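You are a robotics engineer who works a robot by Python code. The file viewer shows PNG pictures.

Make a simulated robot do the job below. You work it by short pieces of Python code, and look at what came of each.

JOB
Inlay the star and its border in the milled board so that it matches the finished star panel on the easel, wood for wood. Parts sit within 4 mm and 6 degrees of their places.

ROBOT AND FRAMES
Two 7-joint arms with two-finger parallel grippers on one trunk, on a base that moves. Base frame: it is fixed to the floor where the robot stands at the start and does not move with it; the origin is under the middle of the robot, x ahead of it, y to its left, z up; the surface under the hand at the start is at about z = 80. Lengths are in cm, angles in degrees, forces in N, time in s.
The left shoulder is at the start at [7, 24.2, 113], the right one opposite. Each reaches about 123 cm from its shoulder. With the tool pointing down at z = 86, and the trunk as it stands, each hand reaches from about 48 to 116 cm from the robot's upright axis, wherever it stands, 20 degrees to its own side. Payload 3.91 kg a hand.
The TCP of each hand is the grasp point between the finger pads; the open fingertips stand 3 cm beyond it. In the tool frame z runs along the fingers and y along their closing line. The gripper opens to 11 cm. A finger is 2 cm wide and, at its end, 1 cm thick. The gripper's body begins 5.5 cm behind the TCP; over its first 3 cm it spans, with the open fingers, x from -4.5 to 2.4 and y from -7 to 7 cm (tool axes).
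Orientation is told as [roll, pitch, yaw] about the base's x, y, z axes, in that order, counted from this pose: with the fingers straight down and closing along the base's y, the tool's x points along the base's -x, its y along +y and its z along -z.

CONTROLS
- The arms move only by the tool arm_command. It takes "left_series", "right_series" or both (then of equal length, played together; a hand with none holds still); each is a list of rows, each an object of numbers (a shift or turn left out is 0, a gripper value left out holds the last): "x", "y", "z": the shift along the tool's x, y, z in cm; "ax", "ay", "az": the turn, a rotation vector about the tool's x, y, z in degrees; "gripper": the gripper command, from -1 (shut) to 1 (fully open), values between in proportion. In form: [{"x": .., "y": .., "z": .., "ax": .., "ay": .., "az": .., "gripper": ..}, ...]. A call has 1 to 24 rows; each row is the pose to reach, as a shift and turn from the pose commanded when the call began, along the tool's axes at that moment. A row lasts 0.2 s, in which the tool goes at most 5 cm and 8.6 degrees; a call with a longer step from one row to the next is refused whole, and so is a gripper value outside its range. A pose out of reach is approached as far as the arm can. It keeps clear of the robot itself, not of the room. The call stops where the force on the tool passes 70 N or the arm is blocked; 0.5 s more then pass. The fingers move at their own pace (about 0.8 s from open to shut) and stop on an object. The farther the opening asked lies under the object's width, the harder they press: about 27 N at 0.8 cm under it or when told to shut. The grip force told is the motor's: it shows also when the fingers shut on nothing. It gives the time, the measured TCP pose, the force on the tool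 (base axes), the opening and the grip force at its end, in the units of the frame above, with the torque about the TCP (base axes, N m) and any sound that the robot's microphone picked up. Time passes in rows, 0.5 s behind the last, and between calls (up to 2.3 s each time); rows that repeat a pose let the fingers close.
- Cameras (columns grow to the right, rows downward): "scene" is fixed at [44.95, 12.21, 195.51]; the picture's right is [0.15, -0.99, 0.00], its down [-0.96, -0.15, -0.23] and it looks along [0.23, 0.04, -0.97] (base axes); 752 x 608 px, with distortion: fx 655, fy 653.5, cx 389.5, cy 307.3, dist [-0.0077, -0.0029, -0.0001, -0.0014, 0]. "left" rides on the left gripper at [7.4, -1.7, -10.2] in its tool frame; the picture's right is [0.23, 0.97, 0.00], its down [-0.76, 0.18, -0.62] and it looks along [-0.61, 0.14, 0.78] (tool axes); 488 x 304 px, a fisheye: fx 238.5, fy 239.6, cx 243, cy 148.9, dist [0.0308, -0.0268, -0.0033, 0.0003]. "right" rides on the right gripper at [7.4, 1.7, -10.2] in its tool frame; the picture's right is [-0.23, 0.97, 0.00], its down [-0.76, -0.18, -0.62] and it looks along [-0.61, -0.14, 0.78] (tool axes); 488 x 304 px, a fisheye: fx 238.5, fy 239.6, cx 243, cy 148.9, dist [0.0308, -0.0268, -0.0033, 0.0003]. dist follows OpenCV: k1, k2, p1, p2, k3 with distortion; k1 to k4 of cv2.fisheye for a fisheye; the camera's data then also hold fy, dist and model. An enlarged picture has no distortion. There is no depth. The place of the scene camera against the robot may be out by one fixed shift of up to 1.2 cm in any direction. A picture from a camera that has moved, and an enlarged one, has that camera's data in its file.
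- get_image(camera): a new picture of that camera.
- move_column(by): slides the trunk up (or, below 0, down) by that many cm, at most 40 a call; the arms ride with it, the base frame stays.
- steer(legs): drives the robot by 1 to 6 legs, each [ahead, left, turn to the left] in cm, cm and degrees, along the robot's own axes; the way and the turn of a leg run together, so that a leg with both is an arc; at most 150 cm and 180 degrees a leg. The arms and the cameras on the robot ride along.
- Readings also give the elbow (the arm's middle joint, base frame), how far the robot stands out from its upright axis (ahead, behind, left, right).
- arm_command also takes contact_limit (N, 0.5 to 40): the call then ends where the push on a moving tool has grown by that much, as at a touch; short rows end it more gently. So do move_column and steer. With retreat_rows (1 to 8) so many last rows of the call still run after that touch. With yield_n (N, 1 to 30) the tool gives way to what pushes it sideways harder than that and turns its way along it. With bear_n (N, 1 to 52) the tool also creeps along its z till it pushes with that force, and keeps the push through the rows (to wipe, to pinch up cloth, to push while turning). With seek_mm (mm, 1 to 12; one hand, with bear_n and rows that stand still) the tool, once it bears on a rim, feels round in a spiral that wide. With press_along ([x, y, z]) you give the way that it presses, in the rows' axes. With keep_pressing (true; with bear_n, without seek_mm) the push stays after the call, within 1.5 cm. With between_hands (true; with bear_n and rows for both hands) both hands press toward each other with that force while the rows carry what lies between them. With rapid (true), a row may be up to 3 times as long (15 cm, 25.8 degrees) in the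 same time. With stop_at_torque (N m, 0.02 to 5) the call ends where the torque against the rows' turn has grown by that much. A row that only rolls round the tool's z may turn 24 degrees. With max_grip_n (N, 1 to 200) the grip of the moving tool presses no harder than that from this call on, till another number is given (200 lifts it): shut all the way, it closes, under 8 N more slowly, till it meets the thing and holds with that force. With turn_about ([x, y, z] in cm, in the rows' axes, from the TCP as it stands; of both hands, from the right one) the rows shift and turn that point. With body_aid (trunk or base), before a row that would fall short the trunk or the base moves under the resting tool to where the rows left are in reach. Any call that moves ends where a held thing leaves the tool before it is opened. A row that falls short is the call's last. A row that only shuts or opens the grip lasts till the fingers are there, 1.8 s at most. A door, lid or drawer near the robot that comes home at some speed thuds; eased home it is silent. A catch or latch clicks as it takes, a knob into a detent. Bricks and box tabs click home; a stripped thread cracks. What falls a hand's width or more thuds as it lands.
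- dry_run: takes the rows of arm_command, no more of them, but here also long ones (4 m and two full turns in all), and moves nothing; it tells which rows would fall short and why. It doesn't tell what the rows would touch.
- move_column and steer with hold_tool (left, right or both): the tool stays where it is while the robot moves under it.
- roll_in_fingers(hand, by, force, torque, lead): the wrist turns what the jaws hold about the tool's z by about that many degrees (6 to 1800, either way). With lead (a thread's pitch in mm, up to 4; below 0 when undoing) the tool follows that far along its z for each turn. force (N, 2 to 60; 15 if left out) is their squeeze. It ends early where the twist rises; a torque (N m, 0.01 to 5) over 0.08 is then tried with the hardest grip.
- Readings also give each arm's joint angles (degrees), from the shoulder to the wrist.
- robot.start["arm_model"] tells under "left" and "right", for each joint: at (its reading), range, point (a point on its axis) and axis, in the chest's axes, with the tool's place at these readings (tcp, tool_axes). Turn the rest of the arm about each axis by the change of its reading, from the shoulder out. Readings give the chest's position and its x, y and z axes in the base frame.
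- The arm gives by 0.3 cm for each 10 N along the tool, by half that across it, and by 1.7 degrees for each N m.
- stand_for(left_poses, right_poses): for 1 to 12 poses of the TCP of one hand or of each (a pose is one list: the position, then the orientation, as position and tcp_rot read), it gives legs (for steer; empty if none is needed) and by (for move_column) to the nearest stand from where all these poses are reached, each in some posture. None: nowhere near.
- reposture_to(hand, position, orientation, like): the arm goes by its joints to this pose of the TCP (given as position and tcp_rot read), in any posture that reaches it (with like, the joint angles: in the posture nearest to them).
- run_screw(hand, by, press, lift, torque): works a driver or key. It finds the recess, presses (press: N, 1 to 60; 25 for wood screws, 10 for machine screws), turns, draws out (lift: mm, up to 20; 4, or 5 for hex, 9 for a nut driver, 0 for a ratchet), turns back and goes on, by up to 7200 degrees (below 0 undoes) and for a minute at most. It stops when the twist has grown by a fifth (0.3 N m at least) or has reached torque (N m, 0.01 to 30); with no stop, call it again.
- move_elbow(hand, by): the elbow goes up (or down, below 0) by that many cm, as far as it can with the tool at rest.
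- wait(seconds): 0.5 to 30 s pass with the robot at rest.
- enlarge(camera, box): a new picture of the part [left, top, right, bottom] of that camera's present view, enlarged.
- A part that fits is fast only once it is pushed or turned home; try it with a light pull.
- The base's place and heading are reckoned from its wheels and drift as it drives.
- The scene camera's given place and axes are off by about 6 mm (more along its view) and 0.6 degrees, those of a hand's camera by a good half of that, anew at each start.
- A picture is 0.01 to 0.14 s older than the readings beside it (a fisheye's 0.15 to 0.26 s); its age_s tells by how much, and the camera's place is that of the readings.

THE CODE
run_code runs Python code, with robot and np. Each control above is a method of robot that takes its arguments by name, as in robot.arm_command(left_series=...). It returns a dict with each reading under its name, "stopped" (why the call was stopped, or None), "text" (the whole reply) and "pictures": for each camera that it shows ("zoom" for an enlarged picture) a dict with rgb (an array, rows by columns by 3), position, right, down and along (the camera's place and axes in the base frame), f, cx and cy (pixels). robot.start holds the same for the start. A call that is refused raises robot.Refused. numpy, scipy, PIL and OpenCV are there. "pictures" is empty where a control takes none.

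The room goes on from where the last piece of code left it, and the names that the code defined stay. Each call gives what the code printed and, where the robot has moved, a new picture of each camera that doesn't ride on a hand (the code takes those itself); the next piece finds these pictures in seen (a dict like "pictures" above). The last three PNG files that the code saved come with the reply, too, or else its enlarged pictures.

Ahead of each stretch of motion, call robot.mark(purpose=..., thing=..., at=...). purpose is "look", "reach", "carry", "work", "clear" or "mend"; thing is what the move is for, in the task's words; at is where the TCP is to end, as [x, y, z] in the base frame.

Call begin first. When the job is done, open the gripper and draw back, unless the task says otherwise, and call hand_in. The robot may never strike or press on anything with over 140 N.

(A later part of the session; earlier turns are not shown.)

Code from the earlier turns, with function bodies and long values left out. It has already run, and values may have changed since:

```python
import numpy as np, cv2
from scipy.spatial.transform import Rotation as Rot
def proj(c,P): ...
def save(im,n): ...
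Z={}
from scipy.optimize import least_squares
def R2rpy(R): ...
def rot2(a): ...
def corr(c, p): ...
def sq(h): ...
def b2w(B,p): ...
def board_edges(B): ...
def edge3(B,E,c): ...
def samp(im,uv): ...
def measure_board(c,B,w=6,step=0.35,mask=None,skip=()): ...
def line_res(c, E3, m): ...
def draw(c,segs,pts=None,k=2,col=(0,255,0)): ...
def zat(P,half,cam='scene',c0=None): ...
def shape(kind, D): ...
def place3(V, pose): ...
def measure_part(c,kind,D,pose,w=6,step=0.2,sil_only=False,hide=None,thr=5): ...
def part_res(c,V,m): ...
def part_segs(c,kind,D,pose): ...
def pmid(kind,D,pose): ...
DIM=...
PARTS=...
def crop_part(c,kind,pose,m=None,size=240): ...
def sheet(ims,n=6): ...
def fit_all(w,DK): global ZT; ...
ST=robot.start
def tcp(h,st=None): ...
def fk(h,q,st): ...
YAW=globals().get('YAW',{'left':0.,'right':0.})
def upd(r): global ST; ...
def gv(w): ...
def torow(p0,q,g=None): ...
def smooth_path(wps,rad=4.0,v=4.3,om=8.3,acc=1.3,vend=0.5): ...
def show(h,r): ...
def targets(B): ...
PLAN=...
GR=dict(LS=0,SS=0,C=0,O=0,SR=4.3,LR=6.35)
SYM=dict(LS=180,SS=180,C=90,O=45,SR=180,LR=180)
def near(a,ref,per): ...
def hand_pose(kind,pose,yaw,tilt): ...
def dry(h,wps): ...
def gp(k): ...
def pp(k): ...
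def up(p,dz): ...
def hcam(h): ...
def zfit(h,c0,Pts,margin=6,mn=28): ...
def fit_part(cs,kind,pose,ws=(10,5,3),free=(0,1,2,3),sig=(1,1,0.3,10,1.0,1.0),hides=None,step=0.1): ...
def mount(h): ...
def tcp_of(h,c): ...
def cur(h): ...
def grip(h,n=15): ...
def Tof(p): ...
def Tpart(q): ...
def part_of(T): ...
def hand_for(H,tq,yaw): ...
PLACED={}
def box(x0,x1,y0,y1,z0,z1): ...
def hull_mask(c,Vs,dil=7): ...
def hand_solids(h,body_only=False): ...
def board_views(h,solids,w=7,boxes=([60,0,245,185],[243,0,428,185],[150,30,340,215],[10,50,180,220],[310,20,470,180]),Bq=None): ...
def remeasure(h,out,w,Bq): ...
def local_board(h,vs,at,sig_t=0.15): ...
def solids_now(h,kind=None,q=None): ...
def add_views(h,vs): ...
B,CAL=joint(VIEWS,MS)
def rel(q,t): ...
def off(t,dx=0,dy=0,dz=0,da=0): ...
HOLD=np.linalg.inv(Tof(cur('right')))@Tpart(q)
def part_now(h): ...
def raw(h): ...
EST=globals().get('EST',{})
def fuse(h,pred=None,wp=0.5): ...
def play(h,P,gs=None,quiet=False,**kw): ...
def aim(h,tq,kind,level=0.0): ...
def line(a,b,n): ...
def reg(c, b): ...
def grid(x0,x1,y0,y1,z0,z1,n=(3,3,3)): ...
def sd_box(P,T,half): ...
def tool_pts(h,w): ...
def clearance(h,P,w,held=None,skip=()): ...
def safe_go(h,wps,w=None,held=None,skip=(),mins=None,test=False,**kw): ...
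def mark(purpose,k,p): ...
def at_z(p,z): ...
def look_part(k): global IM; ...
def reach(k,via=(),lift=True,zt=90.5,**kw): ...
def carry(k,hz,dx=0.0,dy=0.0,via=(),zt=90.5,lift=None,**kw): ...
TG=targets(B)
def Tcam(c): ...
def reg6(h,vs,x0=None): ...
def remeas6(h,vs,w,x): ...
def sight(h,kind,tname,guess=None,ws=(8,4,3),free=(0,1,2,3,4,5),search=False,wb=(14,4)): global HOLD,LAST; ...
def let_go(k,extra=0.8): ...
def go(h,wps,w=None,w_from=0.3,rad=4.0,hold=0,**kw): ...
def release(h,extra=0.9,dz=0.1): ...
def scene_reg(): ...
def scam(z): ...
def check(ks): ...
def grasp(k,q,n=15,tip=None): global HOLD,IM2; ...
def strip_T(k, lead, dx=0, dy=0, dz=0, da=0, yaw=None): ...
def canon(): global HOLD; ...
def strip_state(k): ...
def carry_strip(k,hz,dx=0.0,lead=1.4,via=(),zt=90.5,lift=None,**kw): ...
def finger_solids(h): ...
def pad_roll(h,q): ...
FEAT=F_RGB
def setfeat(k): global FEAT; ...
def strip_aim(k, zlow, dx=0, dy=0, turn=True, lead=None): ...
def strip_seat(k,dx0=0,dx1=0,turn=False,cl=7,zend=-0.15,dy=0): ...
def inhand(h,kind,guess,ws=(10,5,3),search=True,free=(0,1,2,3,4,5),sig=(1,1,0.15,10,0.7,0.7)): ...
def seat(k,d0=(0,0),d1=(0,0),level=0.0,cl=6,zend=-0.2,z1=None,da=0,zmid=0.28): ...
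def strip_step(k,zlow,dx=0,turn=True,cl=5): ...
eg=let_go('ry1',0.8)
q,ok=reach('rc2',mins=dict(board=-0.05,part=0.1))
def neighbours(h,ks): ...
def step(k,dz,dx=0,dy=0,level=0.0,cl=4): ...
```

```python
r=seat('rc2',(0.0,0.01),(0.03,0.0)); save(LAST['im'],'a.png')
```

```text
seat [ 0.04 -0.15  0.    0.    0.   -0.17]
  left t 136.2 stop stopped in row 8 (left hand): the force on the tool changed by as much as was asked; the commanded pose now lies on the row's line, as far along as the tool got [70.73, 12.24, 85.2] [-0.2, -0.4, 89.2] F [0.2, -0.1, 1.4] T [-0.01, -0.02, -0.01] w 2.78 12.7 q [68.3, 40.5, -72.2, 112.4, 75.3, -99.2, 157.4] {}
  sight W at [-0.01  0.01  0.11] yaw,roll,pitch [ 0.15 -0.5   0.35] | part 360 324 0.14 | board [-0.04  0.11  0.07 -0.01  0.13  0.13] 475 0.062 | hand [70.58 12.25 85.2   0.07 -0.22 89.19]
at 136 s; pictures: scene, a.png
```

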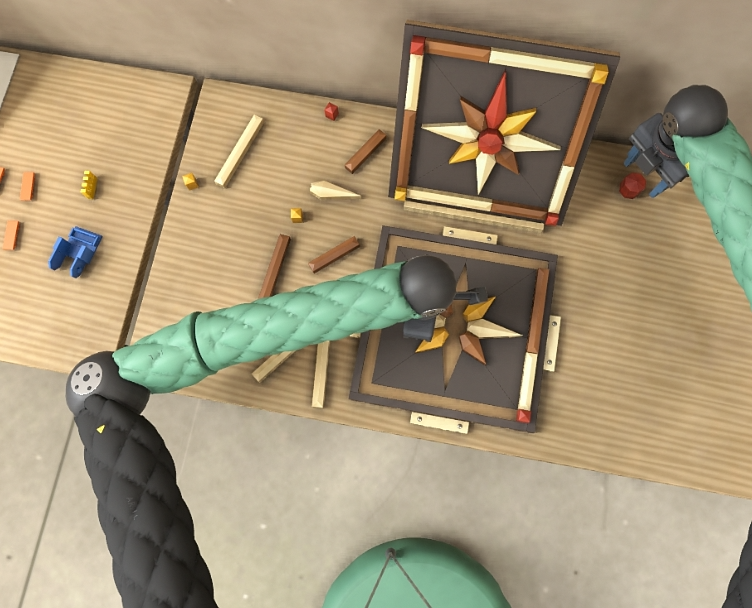

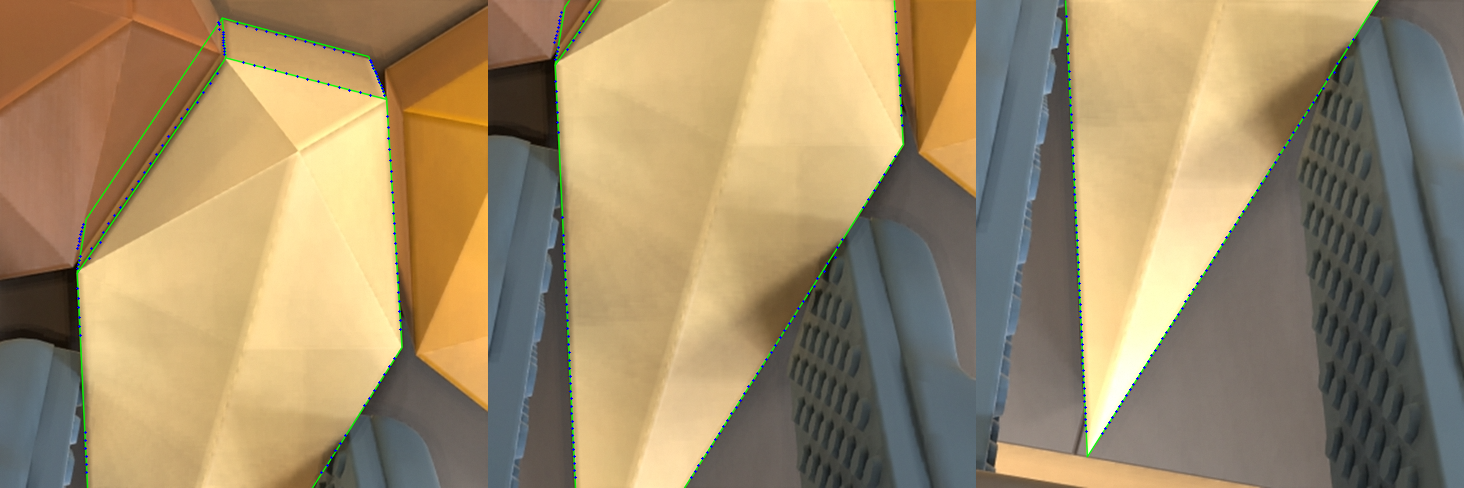

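```python
def go(h,wps,w=None,w_from=0.3,rad=4.0,hold=0,**kw):
    sk={k:kw.pop(k) for k in('v','om','acc','vend') if k in kw}
    P=smooth_path([EST[h]]+list(wps),rad,**sk)
    if 24<len(P)<29: P=smooth_path([EST[h]]+list(wps),rad,v=4.85,om=8.45,acc=2.0)
    n=len(P); late=hold and n<=24<n+hold
    if late: hold=0
    gs=None if w is None else [gv(w) if i>=int(w_from*n) else None for i in range(n+hold)]
    r=play(h,list(P)+[P[-1]]*hold,gs,**kw)
    if late and not r['stopped']: upd(robot.wait(seconds=0.5))
    return r
eg=let_go('rc2',0.7); assert eg[2]<0.25
setfeat('rr'); q,ok=reach('rr',mins=dict(board=-0.05,part=0.1)); save(IM,'a.png'); assert ok and np.linalg.norm(q[:2]-PARTS['rr'][1][:2])<0.7
grasp('rr',q)
e=carry('rr',2.25,dx=-0.03,hold=2); save(LAST['im'],'b.png')
save(neighbours('left',['rb2','ry2']),'c.png'); setfeat('rr')
```

```text
left t 137.2 stop None [70.54, 12.23, 85.32] [-0.1, -0.4, 89.2] F [0.5, 0.6, 0.0] T [-0.01, 0.03, 0.02] w 3.49 0.1 q [68.4, 40.5, -72.1, 112.4, 75.3, -99.2, 157.4] {}
  sight W at [-0.   -0.01  0.11] yaw,roll,pitch [ 0.11 -1.42  0.44] | part 391 365 0.12 | board [-0.04 -0.01  0.08  0.07  0.2   0.09] 475 0.057 | hand [70.58 12.26 85.25  0.07 -0.23 89.19]
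  rows 15 clear ({'easel': 15.3, 'wall': 35.2, 'part': 0.3, 'board': 0.4, 'hand': 33.4}, 'rc2') ({'easel': 20.0, 'wall': 38.9, 'part': 2.3, 'board': 5.7, 'hand': 44.5}, 'rr')
  left t 141.1 stop None [58.65, 52.03, 86.87] [-0.3, -0.1, 82.5] F [1.0, 0.2, 0.0] T [-0.01, 0.03, 0.01] w 5.17 0.1 q [58.7, 84.6, -64.6, 120.8, 84.0, -86.0, 118.1] {}
  look rr was [57.82 45.81 80.25 82.33] now [57.86 45.74 80.   82.68] 277 274 0.3
  grasp [58.67 52.04 83.84  0.    0.   82.68] from [58.64 52.08 86.81 -0.24 -0.19 82.4 ]
  left t 142.1 stop None [58.95, 51.93, 83.92] [-0.2, 0.0, 82.9] F [0.8, 0.4, 0.2] T [-0.03, -0.01, 0.0] w 5.17 0.1 q [58.1, 83.8, -67.5, 119.9, 82.0, -83.2, 118.8] {}
  left t 143.6 stop None [58.97, 51.98, 83.92] [0.2, 0.4, 82.7] F [-0.6, -1.0, 2.4] T [-0.04, -0.02, -0.01] w 2.87 12.7 q [58.0, 83.8, -67.4, 119.7, 82.5, -83.3, 118.5] {}
  held [58.17 45.63 80.05 84.15  0.    0.  ] 264 213 0.39 grip pt in tool [0.   0.04 3.8 ] cur [58.87 51.95 83.85  0.22  0.16 82.84]
  target [76.8   5.54 85.12  0.22  0.16 -2.38]
  rows 17 clear ({'easel': 29.1, 'wall': 41.4, 'part': 4.5, 'board': 12.5, 'hand': 60.0}, 'sc1') ({'easel': 7.3, 'wall': 29.2, 'part': 0.7, 'board': 1.8, 'hand': 28.0}, 'ry2')
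  left t 148.3 stop None [76.82, 5.48, 87.42] [0.5, 0.1, -2.7] F [0.7, 0.2, -0.1] T [0.0, 0.01, 0.01] w 2.87 12.9 q [73.4, 31.7, -74.7, 102.1, 76.6, -99.2, 64.7] {}
  sight N at [ 0.03 -0.12  2.22] yaw,roll,pitch [-0.57 -0.67  0.02] | part 241 214 0.21 | board [ 0.04  0.16  0.23  0.04  0.02 -0.03] 354 0.016 | hand [76.85  5.42 87.31  0.57  0.   -2.71]
  nb rb2 [0.06 0.09] -0.3 170 170 0.21
  nb ry2 [-0.01  0.1 ] 0.11 197 195 0.11
at 148 s; pictures: scene, a.png, b.png, c.png
```

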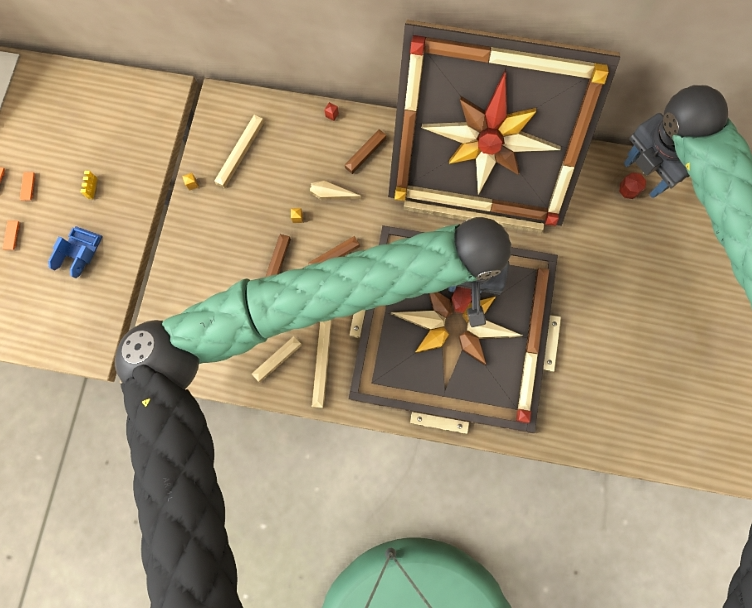

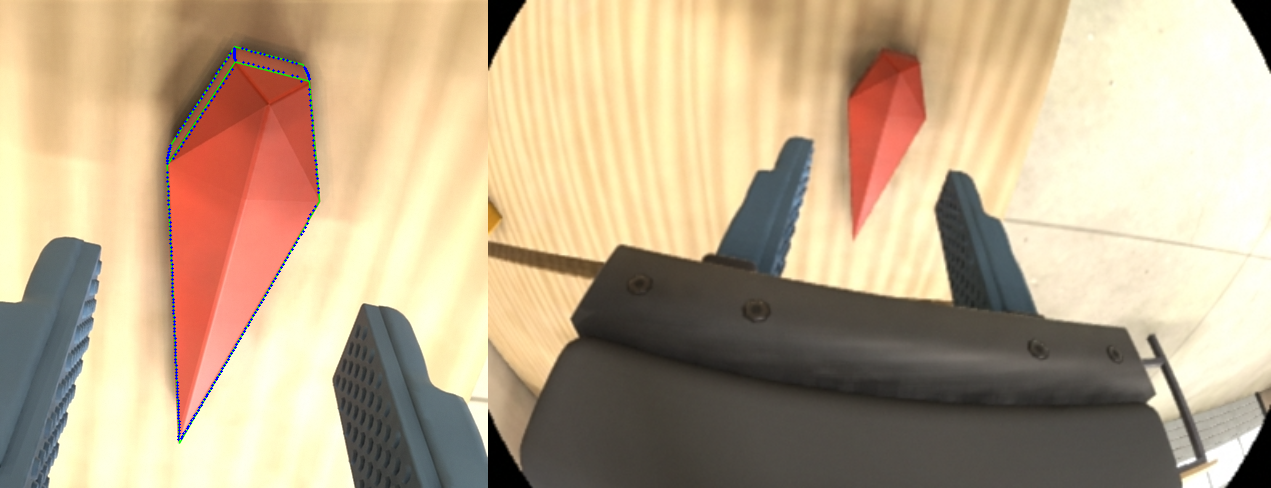

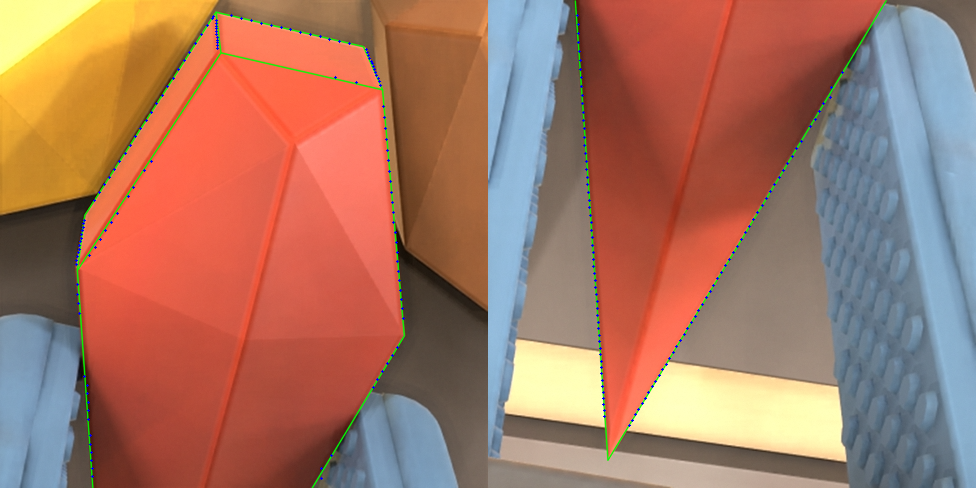

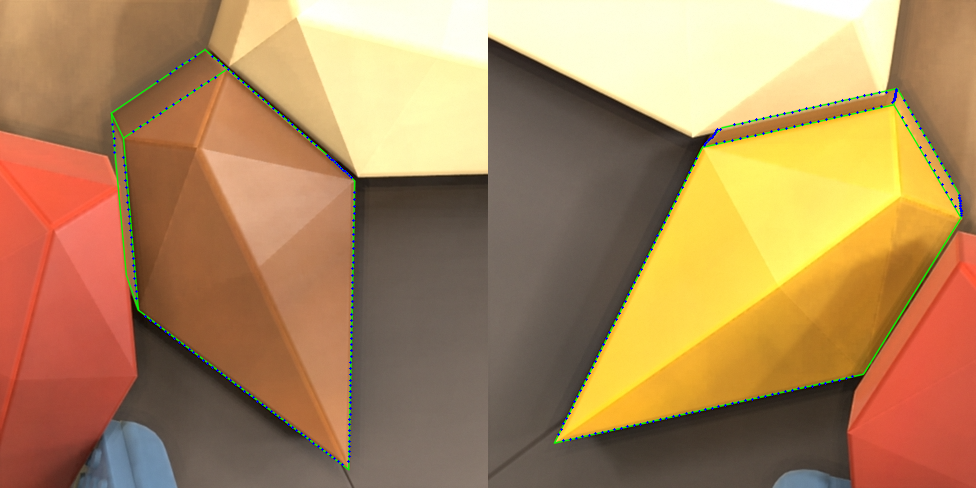

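```python
vs=LAST['vs']; save(sheet([draw(corr(corr(v[0],CAL['left']),LAST['x']),edge3(B,board_edges(B),corr(v[0],CAL['left']))[0],v[2],k=1) for v in vs],3),'c.png')
print([(len(v[2]),np.unique(v[2][:,0])) for v in vs])
```

```text
[(24, array([20.])), (129, array([16., 17., 20., 21.])), (30, array([16., 20.])), (22, array([20.])), (143, array([17., 20., 21.]))]
at 148 s; pictures: c.png
```

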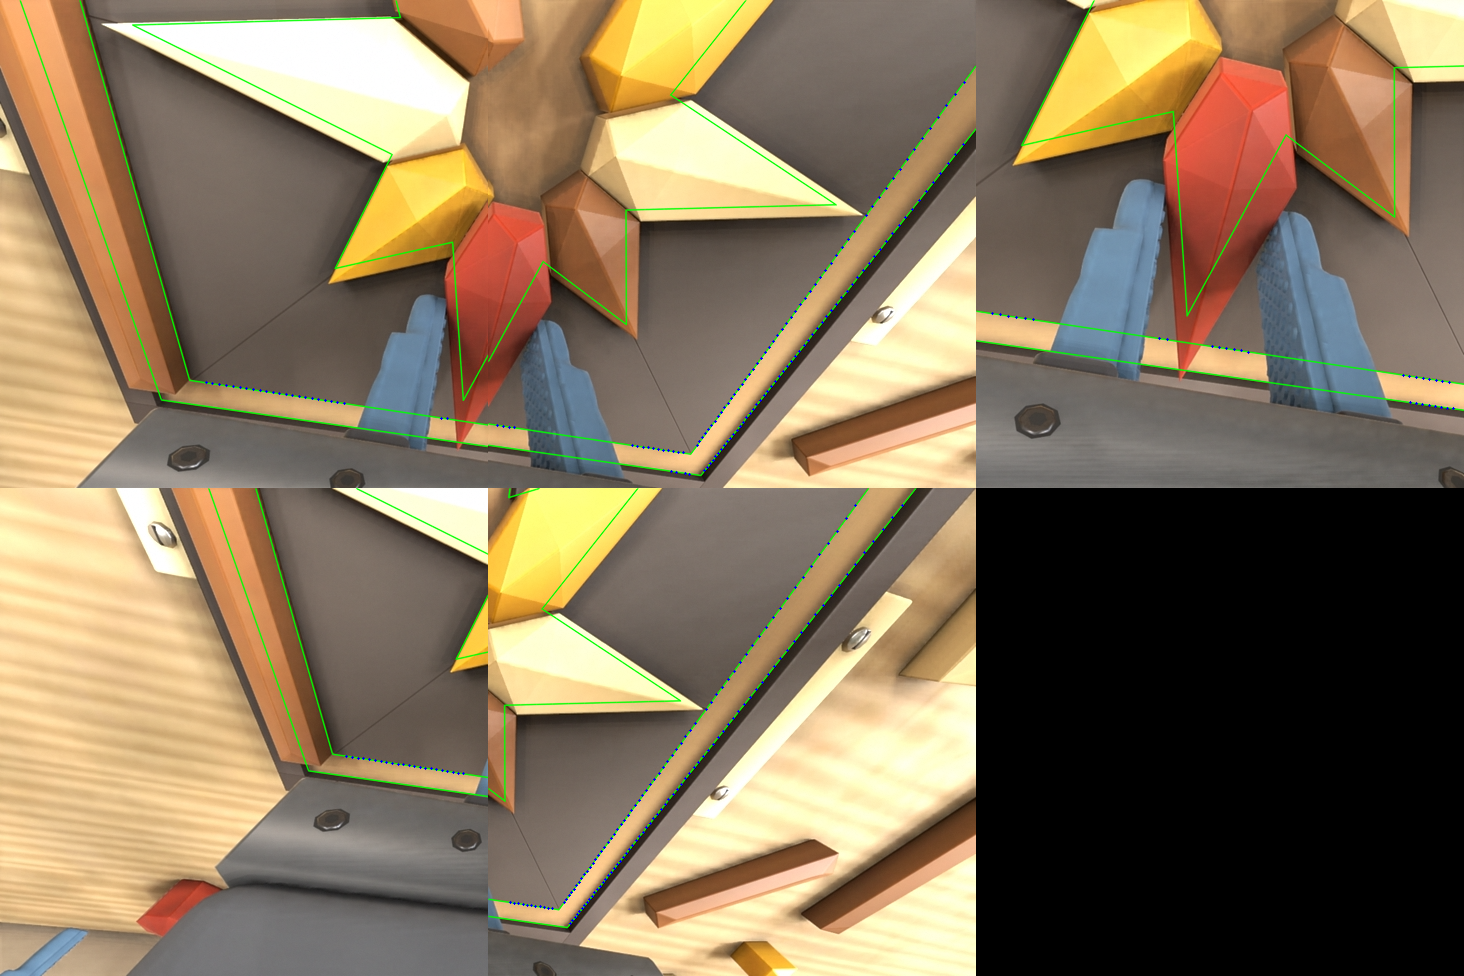

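```python
CHECKED=set()
def arm_mask(c):
    S=[]
    for h in('left','right'):
        f,b=tool_pts(h,ST[h+'_gripper_width']); T=Tof(cur(h)); S.append(np.concatenate([f,b])@T[:3,:3].T+T[:3,3])
        pts=fk(h,ST[h+'_joint angles'],ST)[2]; sp=5.8*Rot.random(40,random_state=2).apply([1,0,0]); S.append(np.concatenate([pts[3]+sp,pts[5]+sp]))
    return hull_mask(c,S,5)
def check(ks,store=True):
    ims=[]; F=FEAT
    for k in ks:
        setfeat(k); kind=PARTS[k][0]; tg=TG[PLAN[k][1]]; z=zat(pmid(kind,DIM,tg),52); c=scam(z); p=np.array(PLACED[k],float); p[2]=tg[2]+0.02
        hm=arm_mask(c); uv=proj(c,place3(shape(kind,DIM)[0],p)).astype(int); hid=hm[np.clip(uv[:,1],0,604),np.clip(uv[:,0],0,751)].mean()
        if hid>0.2: print(k,'hidden'); continue
        V0,_,n=shape(kind,DIM); q=np.r_[p,0,0]
        for w in(6,3,2):
            m=measure_part(c,kind,DIM,q,w=w,step=0.08,hide=hm); m=m[(m[:,0]>=n)&(m[:,1]>=n)]
            s=least_squares(lambda x:part_res(c,place3(V0,[x[0],x[1],p[2],x[2]]),m),q[[0,1,3]],loss='cauchy',f_scale=0.4); q[[0,1,3]]=s.x
        e=rel(q,tg); e[3]-=SYM[kind]*round(e[3]/SYM[kind]); g=rel(np.r_[(Tpart(q)@[GR[kind],0,0,1])[:3],q[3:]],off(tg,dx=GR[kind]))
        print(k,PLAN[k][1],g[:2].round(2),e[3].round(2),len(m),np.median(abs(s.fun)).round(2)); ims.append(crop_part(c,kind,q,size=280))
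        if store and np.median(abs(s.fun))<0.5: PLACED[k]=q[:4].copy(); CHECKED.add(k)
    globals()['FEAT']=F
    return sheet(ims,min(5,len(ims))) if ims else None
def outer_edges(cB):
    o=sq(cB); return np.array([np.c_[b2w(B,np.array([o[i],o[(i+1)%4]])),[B['z']]*2] for i in range(4)])
def measure_outer(c,E3,w,hide):
    im=c['rgb'].astype(np.float32).mean(-1,keepdims=True); H,W=im.shape[:2]; offs=np.arange(-w-4,w+4.01,0.5); out=[]
    for i,e in enumerate(E3):
        t=e[1]-e[0]; L_=np.linalg.norm(t); t/=L_; no=np.array([t[1],-t[0],0])
        if (c['position']-e[0])@no>-0.3: continue
        P=e[0]+np.arange(0.4,L_-0.3,0.3)[:,None]*t; P=P[((P-c['position'])@c['along'])>1]
        if not len(P): continue
        uv=proj(c,P); tg=proj(c,P+t*0.05)-uv; tg/=np.linalg.norm(tg,axis=1,keepdims=True); nn=np.stack([-tg[:,1],tg[:,0]],-1); nn*=np.sign(((proj(c,P+no*0.05)-uv)*nn).sum(-1))[:,None]
        ok=(uv[:,0]>w+5)&(uv[:,0]<W-w-6)&(uv[:,1]>w+5)&(uv[:,1]<H-w-6); uv,nn,tg=uv[ok],nn[ok],tg[ok]
        if not len(uv): continue
        pr=sum(samp(im,uv[:,None]+offs[None,:,None]*nn[:,None]+k*tg[:,None]) for k in(-1.5,0,1.5))[...,0]/3; g=pr[:,2:]-pr[:,:-2]
        for j in range(len(uv)):
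            k=np.argmax(g[j,7:-7])+7
            if g[j,k]<6 or hide[int(uv[j,1]),int(uv[j,0])]: continue
            ks=np.arange(k-3,k+4); ww=np.clip(g[j,ks]-0.3*g[j,k],0,None); out.append((i,*(uv[j]+(offs[ks+1]*ww).sum()/ww.sum()*nn[j])))
    return np.array(out).reshape(-1,3)
XS=scene_reg(); cs_=[scam(Z[k]) for k in('b1','b2','b3','b4')]; mo=[measure_outer(c,outer_edges(16.2),5,np.zeros((605,752))) for c in cs_]
s=least_squares(lambda x:np.concatenate([line_res(c,outer_edges(x[0]),m)*c['f'] for c,m in zip(cs_,mo) if len(m)]),[16.2],loss='cauchy',f_scale=0.4); CB=s.x[0]; print('outer',CB,len(s.fun),np.median(abs(s.fun)))
save(check(list(PLACED)),'c.png')
```

```text
scene reg [-0.07 -0.05  0.24  0.01 -0.01 -0.01] 616 0.1
outer 16.08808540752373 294 0.16371518879022864
rb2 hidden
rb1 SE [ 0.05 -0.02] 0.47 183 0.07
ry2 hidden
rc3 hidden
lb2 right_l [ 0.05 -0.05] -0.02 565 0.05
cr2 NR [-0.08  0.03] -0.12 110 0.09
sc2 right_s [0.04 0.04] -0.12 309 0.09
ry1 SW [0.15 0.01] -0.16 155 0.12
rc2 W [0.02 0.02] -0.03 157 0.03
at 148 s; pictures: c.png
```

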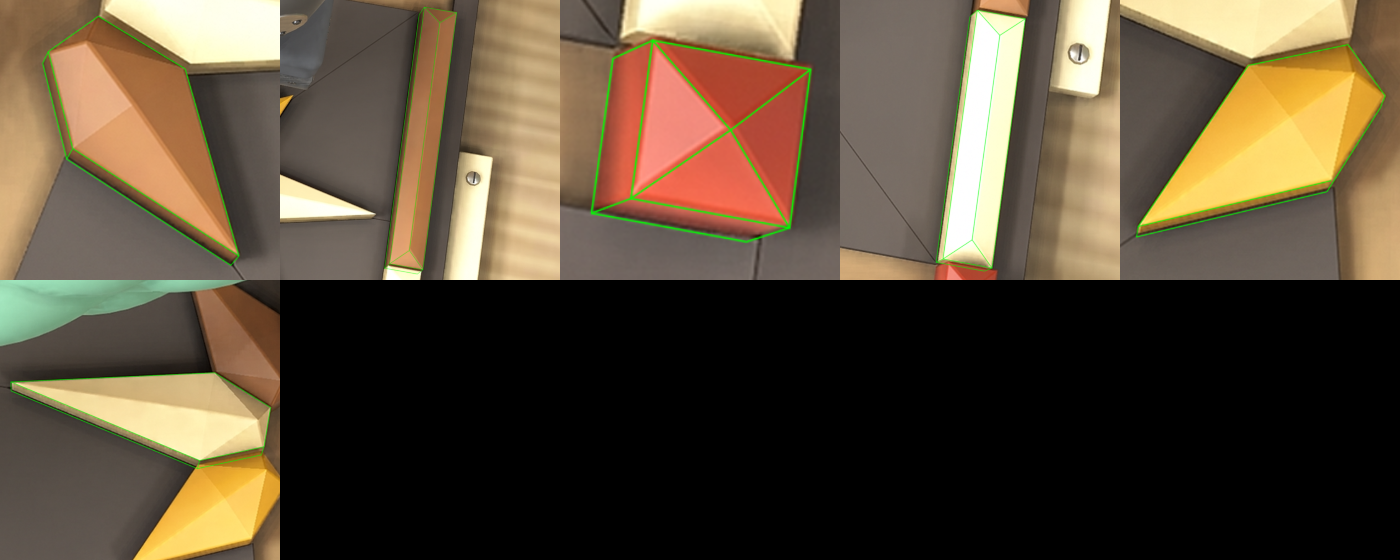

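```python
def from_rel(k,g,a):
    tg=TG[PLAN[k][1]]; r=GR[PARTS[k][0]]; p=off(tg,dx=r+g[0],dy=g[1],da=a,dz=0.02); p[:2]-=rot2(p[3])@[r,0]; return p
for k,g,a in(('rb2',(-0.02,0.07),-0.3),('ry2',(0.02,0.02),0.05),('rc3',(0.08,0.03),-0.12)): PLACED[k]=from_rel(k,g,a); CHECKED.add(k)
def gather(h,vs,x,w,front):
    global FEAT
    F=FEAT; out=[]; E3o=outer_edges(CB)
    for v in vs:
        c=corr(corr(v[0],CAL[h]),x); m=measure_board(c,B,w,step=0.3); m=m[v[1][m[:,2].astype(int),m[:,1].astype(int)]==0]; v[2]=m
        E3=edge3(B,board_edges(B),c)[0]; L=[(E3[m[:,0].astype(int)],m[:,1:])]
        m=measure_outer(c,E3o,w,v[1]); L.append((E3o[m[:,0].astype(int)],m[:,1:]))
        hm=hull_mask(c,front,11)
        for k in CHECKED:
            kind=PARTS[k][0]; V,_,n=shape(kind,DIM); V=place3(V,PLACED[k])
            if (((V-c['position'])@c['along'])<1).any(): continue
            uv=proj(c,V)
            if uv[:,0].max()<0 or uv[:,1].max()<0 or uv[:,0].min()>488 or uv[:,1].min()>488: continue
            setfeat(k); m=measure_part(c,kind,DIM,PLACED[k],w=min(w,8),step=0.3,sil_only=True,hide=hm,thr=10); m=m[(m[:,0]>=n)&(m[:,1]>=n)]
            if kind in('LR','SR'): m=m[(m[:,0]==8)|(m[:,1]==8)]
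            L.append((np.stack([V[m[:,0].astype(int)],V[m[:,1].astype(int)]],1),m[:,3:]))
        out.append((np.concatenate([a for a,b in L]),np.concatenate([b for a,b in L])))
    FEAT=F; return out
def reg_all(h,vs,G,x):
    cs=[corr(v[0],CAL[h]) for v in vs]
    def f(x,s):
        r=np.concatenate([line_res(corr(c,x),E,np.c_[np.arange(len(E)),uv])*300 for c,(E,uv) in zip(cs,G) if len(E)])
        return np.r_[np.sign(r)*s*np.sqrt(np.log1p((r/s)**2)),x/np.array([.4,.4,.4,.2,.2,.2])*0.5]
    for sc in(1.5,0.25): s=least_squares(f,x,args=(sc,)); x=s.x
    return x,len(s.fun),float(np.median(abs(s.fun)))
def sight(h,kind,tname,guess=None,ws=(8,4,3),free=(0,1,2,3,4,5),search=False,wb=(14,6,4)):
    global HOLD,LAST
    g=part_of(Tof(cur(h))@HOLD) if guess is None else guess
    q,info,z,im=inhand(h,kind,g,ws=ws,search=search,free=free)
    front=hand_solids(h)+[place3(shape(kind,DIM)[0],q)]
    vs=board_views(h,solids_now(h,kind,q),w=3); x=np.zeros(6); c=corr(z,CAL[h])
    for w in wb:
        Tb=Tcam(corr(c,x))@np.linalg.inv(Tcam(c)); fr=[V@Tb[:3,:3].T+Tb[:3,3] for V in front]
        for v in vs: v[1]=hull_mask(corr(corr(v[0],CAL[h]),x),fr+[place3(shape(PARTS[k][0],DIM)[0],p) for k,p in PLACED.items()],11)
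        G=gather(h,vs,x,w,fr); x,n,med=reg_all(h,vs,G,x)
    HOLD=np.linalg.inv(Tof(cur(h)))@Tpart(q)
    Tb=Tcam(corr(c,x))@np.linalg.inv(Tcam(c))
    T=Tb@Tof(cur(h)); r=R2rpy(T[:3,:3]); r[2]=near(r[2],YAW[h],360); EST[h]=np.r_[T[:3,3],r]
    qq=part_of(T@HOLD); e=rel(qq,TG[tname]); e[3]=e[3]-SYM[kind]*round(e[3]/SYM[kind])
    gpt=Tpart(qq)@[GR[kind],0,0,1]; eg=rel(np.r_[gpt[:3],qq[3:]],off(TG[tname],dx=GR[kind]))[:3]
    print('  sight',tname,'at',eg.round(2),'yaw,roll,pitch',e[3:].round(2),'| part',info['n'],info['inl'],info['med'],'| board',x.round(2),n,round(med,3),'| hand',EST[h].round(2))
    LAST=dict(h=h,vs=vs,x=x,q=q,z=z,im=im,e=e,eg=eg,qq=qq,kind=kind,cam=cur(h),Tb=Tb,G=G)
    return e
def reg_pic(): return sheet([draw(corr(corr(v[0],CAL[LAST['h']]),LAST['x']),list(outer_edges(CB)),g[1],k=1) for v,g in zip(LAST['vs'][:3],LAST['G'])],3)
setfeat('rr'); sight('left','LR','N'); save(reg_pic(),'c.png'); neighbours('left',['rb2','ry2']); setfeat('rr')
```

```text
sight N at [-0.   -0.19  2.25] yaw,roll,pitch [-0.57 -0.74  0.01] | part 255 229 0.23 | board [-0.05  0.14  0.17  0.01  0.11  0.02] 972 0.102 | hand [76.81  5.35 87.34  0.68 -0.   -2.7 ]
  nb rb2 [-0.    0.07] -0.32 159 153 0.23
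  nb ry2 [0.02 0.02] 0.12 188 187 0.18
at 148 s; pictures: c.png
```

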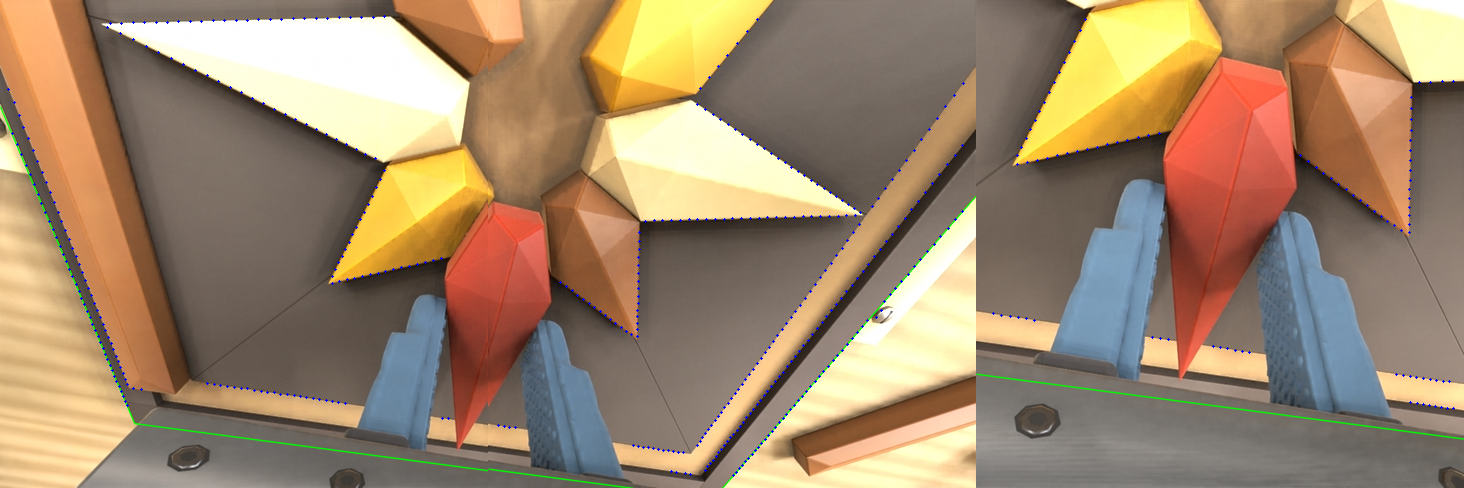

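```python
r=step('rr',0.8,dx=-0.05,dy=0.02); assert not r['stopped']
if abs(LAST['eg'][1])<0.15 and abs(LAST['e'][3])<0.6: r=seat('rr',(-0.06,0.0),(0.02,0.0))
save(LAST['im'],'a.png')
```

```text
step [-0.04  0.21 -1.45 -0.    0.    0.57]
  left t 150.2 stop None [76.71, 5.71, 86.0] [0.6, 0.2, -2.2] F [0.1, 0.0, 0.4] T [0.02, -0.01, 0.02] w 2.87 12.8 q [72.5, 31.9, -75.0, 102.0, 75.7, -98.5, 64.9] {}
  sight N at [-0.14 -0.01  0.83] yaw,roll,pitch [-0.   -0.53  0.27] | part 354 298 0.14 | board [ 0.    0.14  0.18 -0.06  0.13  0.05] 816 0.101 | hand [76.72  5.54 85.86  0.8   0.06 -2.22]
  seat [ 0.08  0.01 -0.07 -0.    0.    0.  ]
  left t 152.3 stop stopped in row 8 (left hand): the force on the tool changed by as much as was asked; the commanded pose now lies on the row's line, as far along as the tool got [76.82, 5.7, 85.06] [0.4, 0.1, -2.0] F [0.7, -1.7, 1.4] T [-0.08, 0.02, 0.01] w 2.87 12.7 q [71.9, 31.9, -75.1, 101.8, 75.3, -98.1, 64.6] {}
  sight N at [-0.09  0.04  0.12] yaw,roll,pitch [-0.06 -0.47  0.39] | part 329 282 0.19 | board [-0.    0.11  0.13 -0.02  0.17  0.05] 747 0.101 | hand [76.8   5.6  85.09  0.69  0.08 -2.2 ]
at 152 s; pictures: scene, a.png
```

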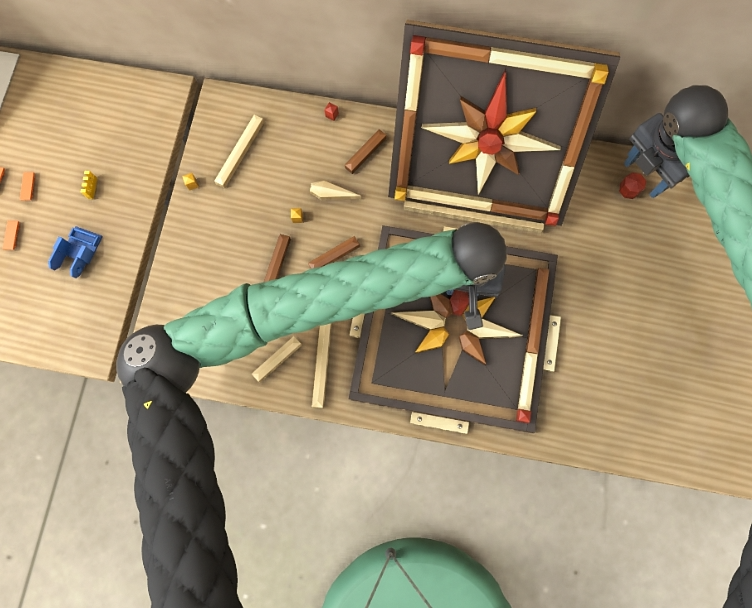

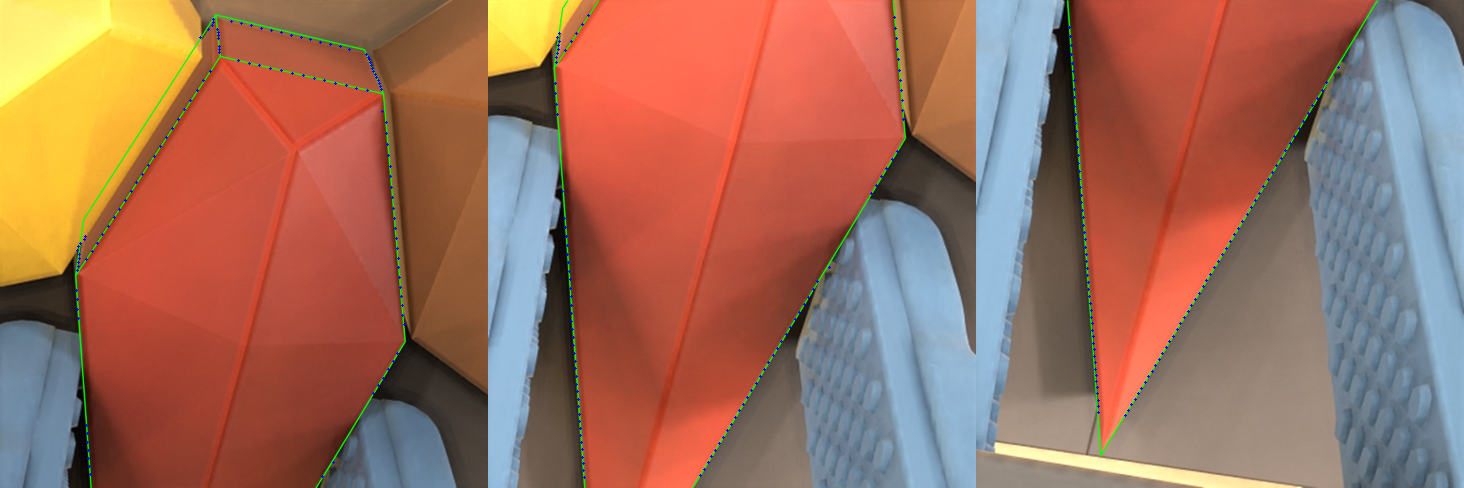

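```python
a=EST['left'].copy(); t=a.copy(); t[:2]+=rot2(TG['N'][3])@[0.17,-0.04]; t[2]+=0.02
r=play('left',list(line(a,t,2))+[t],contact_limit=6); sight('left','LR','N',ws=(6,3))
eg=let_go('rr',0.7); assert eg[2]<0.25
setfeat('rc1'); print(dry('left',[at_z(EST['left'],90.5),at_z(gp('rc1'),90.5),gp('rc1')])); reach('rc1',test=True)
g=gp('rc1'); print(clearance('left',[up(g,3),g],5.2,skip=('rc1',)))
```

```text
left t 153.1 stop None [76.86, 5.71, 84.99] [0.4, 0.2, -2.0] F [-0.7, -0.4, 1.9] T [-0.04, 0.01, -0.01] w 2.87 12.5 q [72.0, 31.8, -75.2, 101.4, 75.3, -98.1, 64.5] {}
  sight N at [-0.    0.04  0.07] yaw,roll,pitch [-0.04 -0.06  0.38] | part 333 302 0.12 | board [ 0.09 -0.06  0.1  -0.14  0.23 -0.03] 738 0.108 | hand [76.88  5.58 85.09  0.77  0.13 -2.21]
  left t 154.1 stop None [76.92, 5.52, 85.28] [0.5, 0.2, -2.0] F [0.3, -0.4, -0.8] T [0.04, 0.0, 0.04] w 3.55 0.0 q [72.1, 31.7, -75.1, 101.5, 75.4, -98.3, 64.5] {}
  sight N at [0.09 0.04 0.05] yaw,roll,pitch [0.01 0.6  0.21] | part 283 244 0.21 | board [-0.    0.08  0.02 -0.08  0.21  0.13] 750 0.108 | hand [76.97  5.54 85.26  0.8   0.18 -2.21]
every row is in reach
  rows 16 clear ({'easel': 7.6, 'wall': 25.0, 'part': 0.3, 'board': 0.4, 'hand': 27.8}, 'rr') ({'easel': 3.2, 'wall': 13.8, 'part': 2.3, 'board': 5.7, 'hand': 30.7}, 'rc1')
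({'easel': 2.4, 'wall': 13.8, 'part': 1.7, 'board': 9.5, 'hand': 40.7}, 'sb1')
at 154 s; pictures: scene, 812_zoom.png, 813_zoom.png, 814_zoom.png
```

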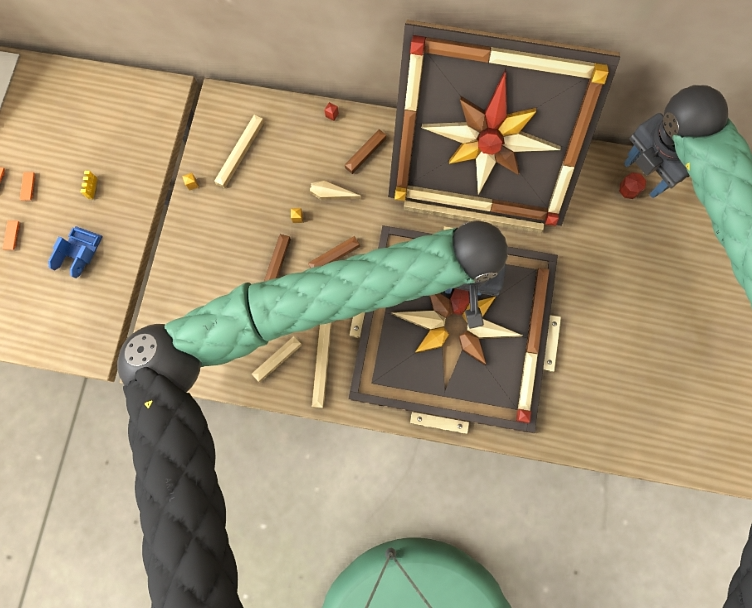

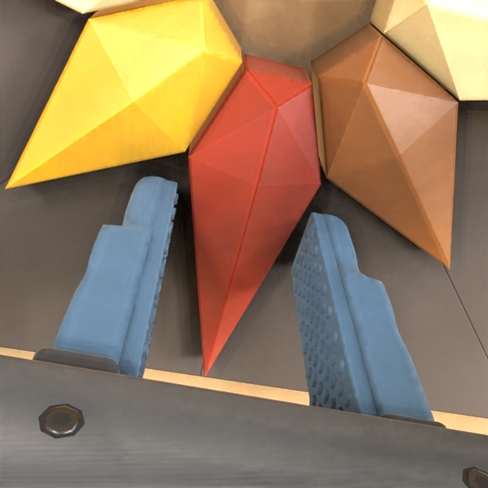

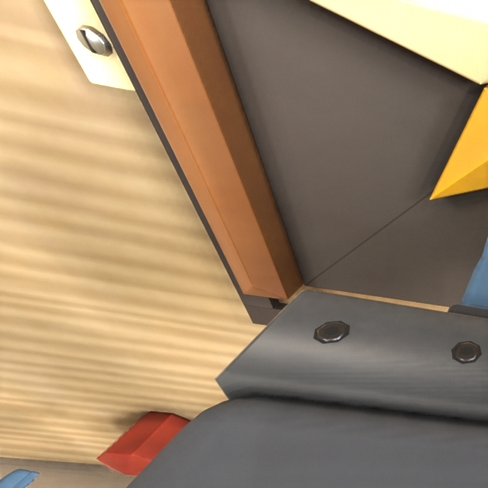

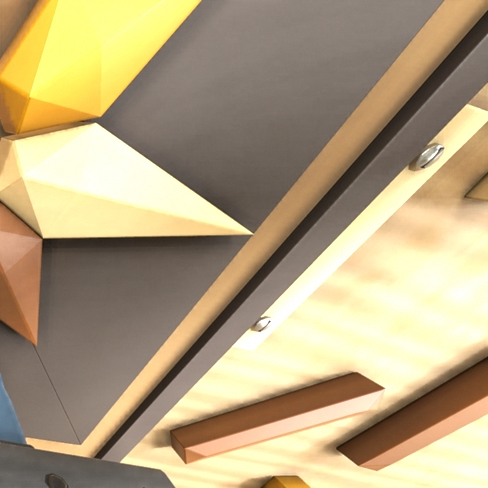

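```python
q,ok=reach('rc1',mins=dict(board=-0.05,part=0.1)); save(IM,'a.png'); assert ok and np.linalg.norm(q[:2]-PARTS['rc1'][1][:2])<0.7
XS=scene_reg(); save(check(['rr','rb2','ry2','rc3','rc2','rb1','ry1']),'c.png'); setfeat('rc1')
grasp('rc1',q)
e=carry('rc1',2.25,dx=-0.03,hold=2); save(LAST['im'],'b.png')
```

```text
rows 16 clear ({'easel': 7.6, 'wall': 25.0, 'part': 0.3, 'board': 0.4, 'hand': 27.8}, 'rr') ({'easel': 3.2, 'wall': 13.8, 'part': 2.3, 'board': 5.7, 'hand': 30.7}, 'rc1')
  left t 158.5 stop None [92.32, 32.05, 86.51] [-0.4, 0.5, 88.3] F [-0.1, 1.0, 0.6] T [0.03, 0.01, 0.0] w 5.18 0.2 q [71.1, 41.1, -65.7, 79.8, 73.8, -97.5, 122.8] {}
  look rc1 was [ 92.59  38.25  80.25 -91.69] now [ 92.44  37.87  80.11 -91.81] 296 282 0.15
scene reg [-0.05 -0.03  0.22  0.02 -0.01  0.  ] 958 0.09
rr N [0.06 0.03] 0.07 228 0.1
rb2 NW [0.1  0.12] 0.16 165 0.12
ry2 NE [0.01 0.02] 0.0 128 0.02
rc3 E [0.08 0.02] -0.14 240 0.03
rc2 W [0.01 0.02] 0.14 256 0.03
rb1 SE [ 0.06 -0.03] 0.66 182 0.14
ry1 SW [0.14 0.  ] -0.06 155 0.06
  grasp [92.24 31.53 83.87  0.    0.   88.19] from [92.09 31.97 86.57 -0.15  0.59 88.26]
  left t 159.3 stop None [92.49, 31.6, 83.95] [0.2, -0.3, 88.3] F [0.6, 0.8, 0.6] T [-0.02, -0.02, -0.01] w 5.18 0.0 q [70.1, 40.4, -67.0, 79.0, 72.7, -96.1, 122.9] {}
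  left t 161.0 stop None [92.65, 31.68, 83.98] [0.2, -0.2, 88.3] F [0.3, 0.6, 0.6] T [0.01, -0.01, -0.03] w 2.66 12.7 q [70.1, 40.4, -66.9, 78.8, 72.8, -96.1, 122.7] {}
  held [ 92.7   38.04  80.07 -91.75   0.     0.  ] 365 352 0.17 grip pt in tool [-0.06  0.01  3.91] cur [92.52 31.63 83.99  0.14 -0.09 88.26]
  target [64.08  5.82 85.23  0.14 -0.09 -1.06]
  rows 16 clear ({'easel': 2.0, 'wall': 13.7, 'part': 2.4, 'board': 4.8, 'hand': 36.8}, 'sb1') ({'easel': 6.8, 'wall': 20.3, 'part': 0.7, 'board': 1.8, 'hand': 36.4}, 'rb1')
  left t 165.7 stop None [64.0, 5.91, 87.34] [0.3, -0.3, -0.9] F [0.0, 0.2, -0.1] T [0.01, 0.02, 0.0] w 2.66 12.8 q [70.0, 36.4, -73.9, 119.4, 76.7, -101.2, 78.4] {}
  sight S at [-0.21  0.06  2.16] yaw,roll,pitch [-0.03 -0.46  0.44] | part 354 338 0.17 | board [-0.05  0.23  0.29  0.04  0.14  0.05] 866 0.075 | hand [64.26  5.73 87.37  0.46 -0.33 -0.98]
at 166 s; pictures: scene, a.png, c.png, b.png
```

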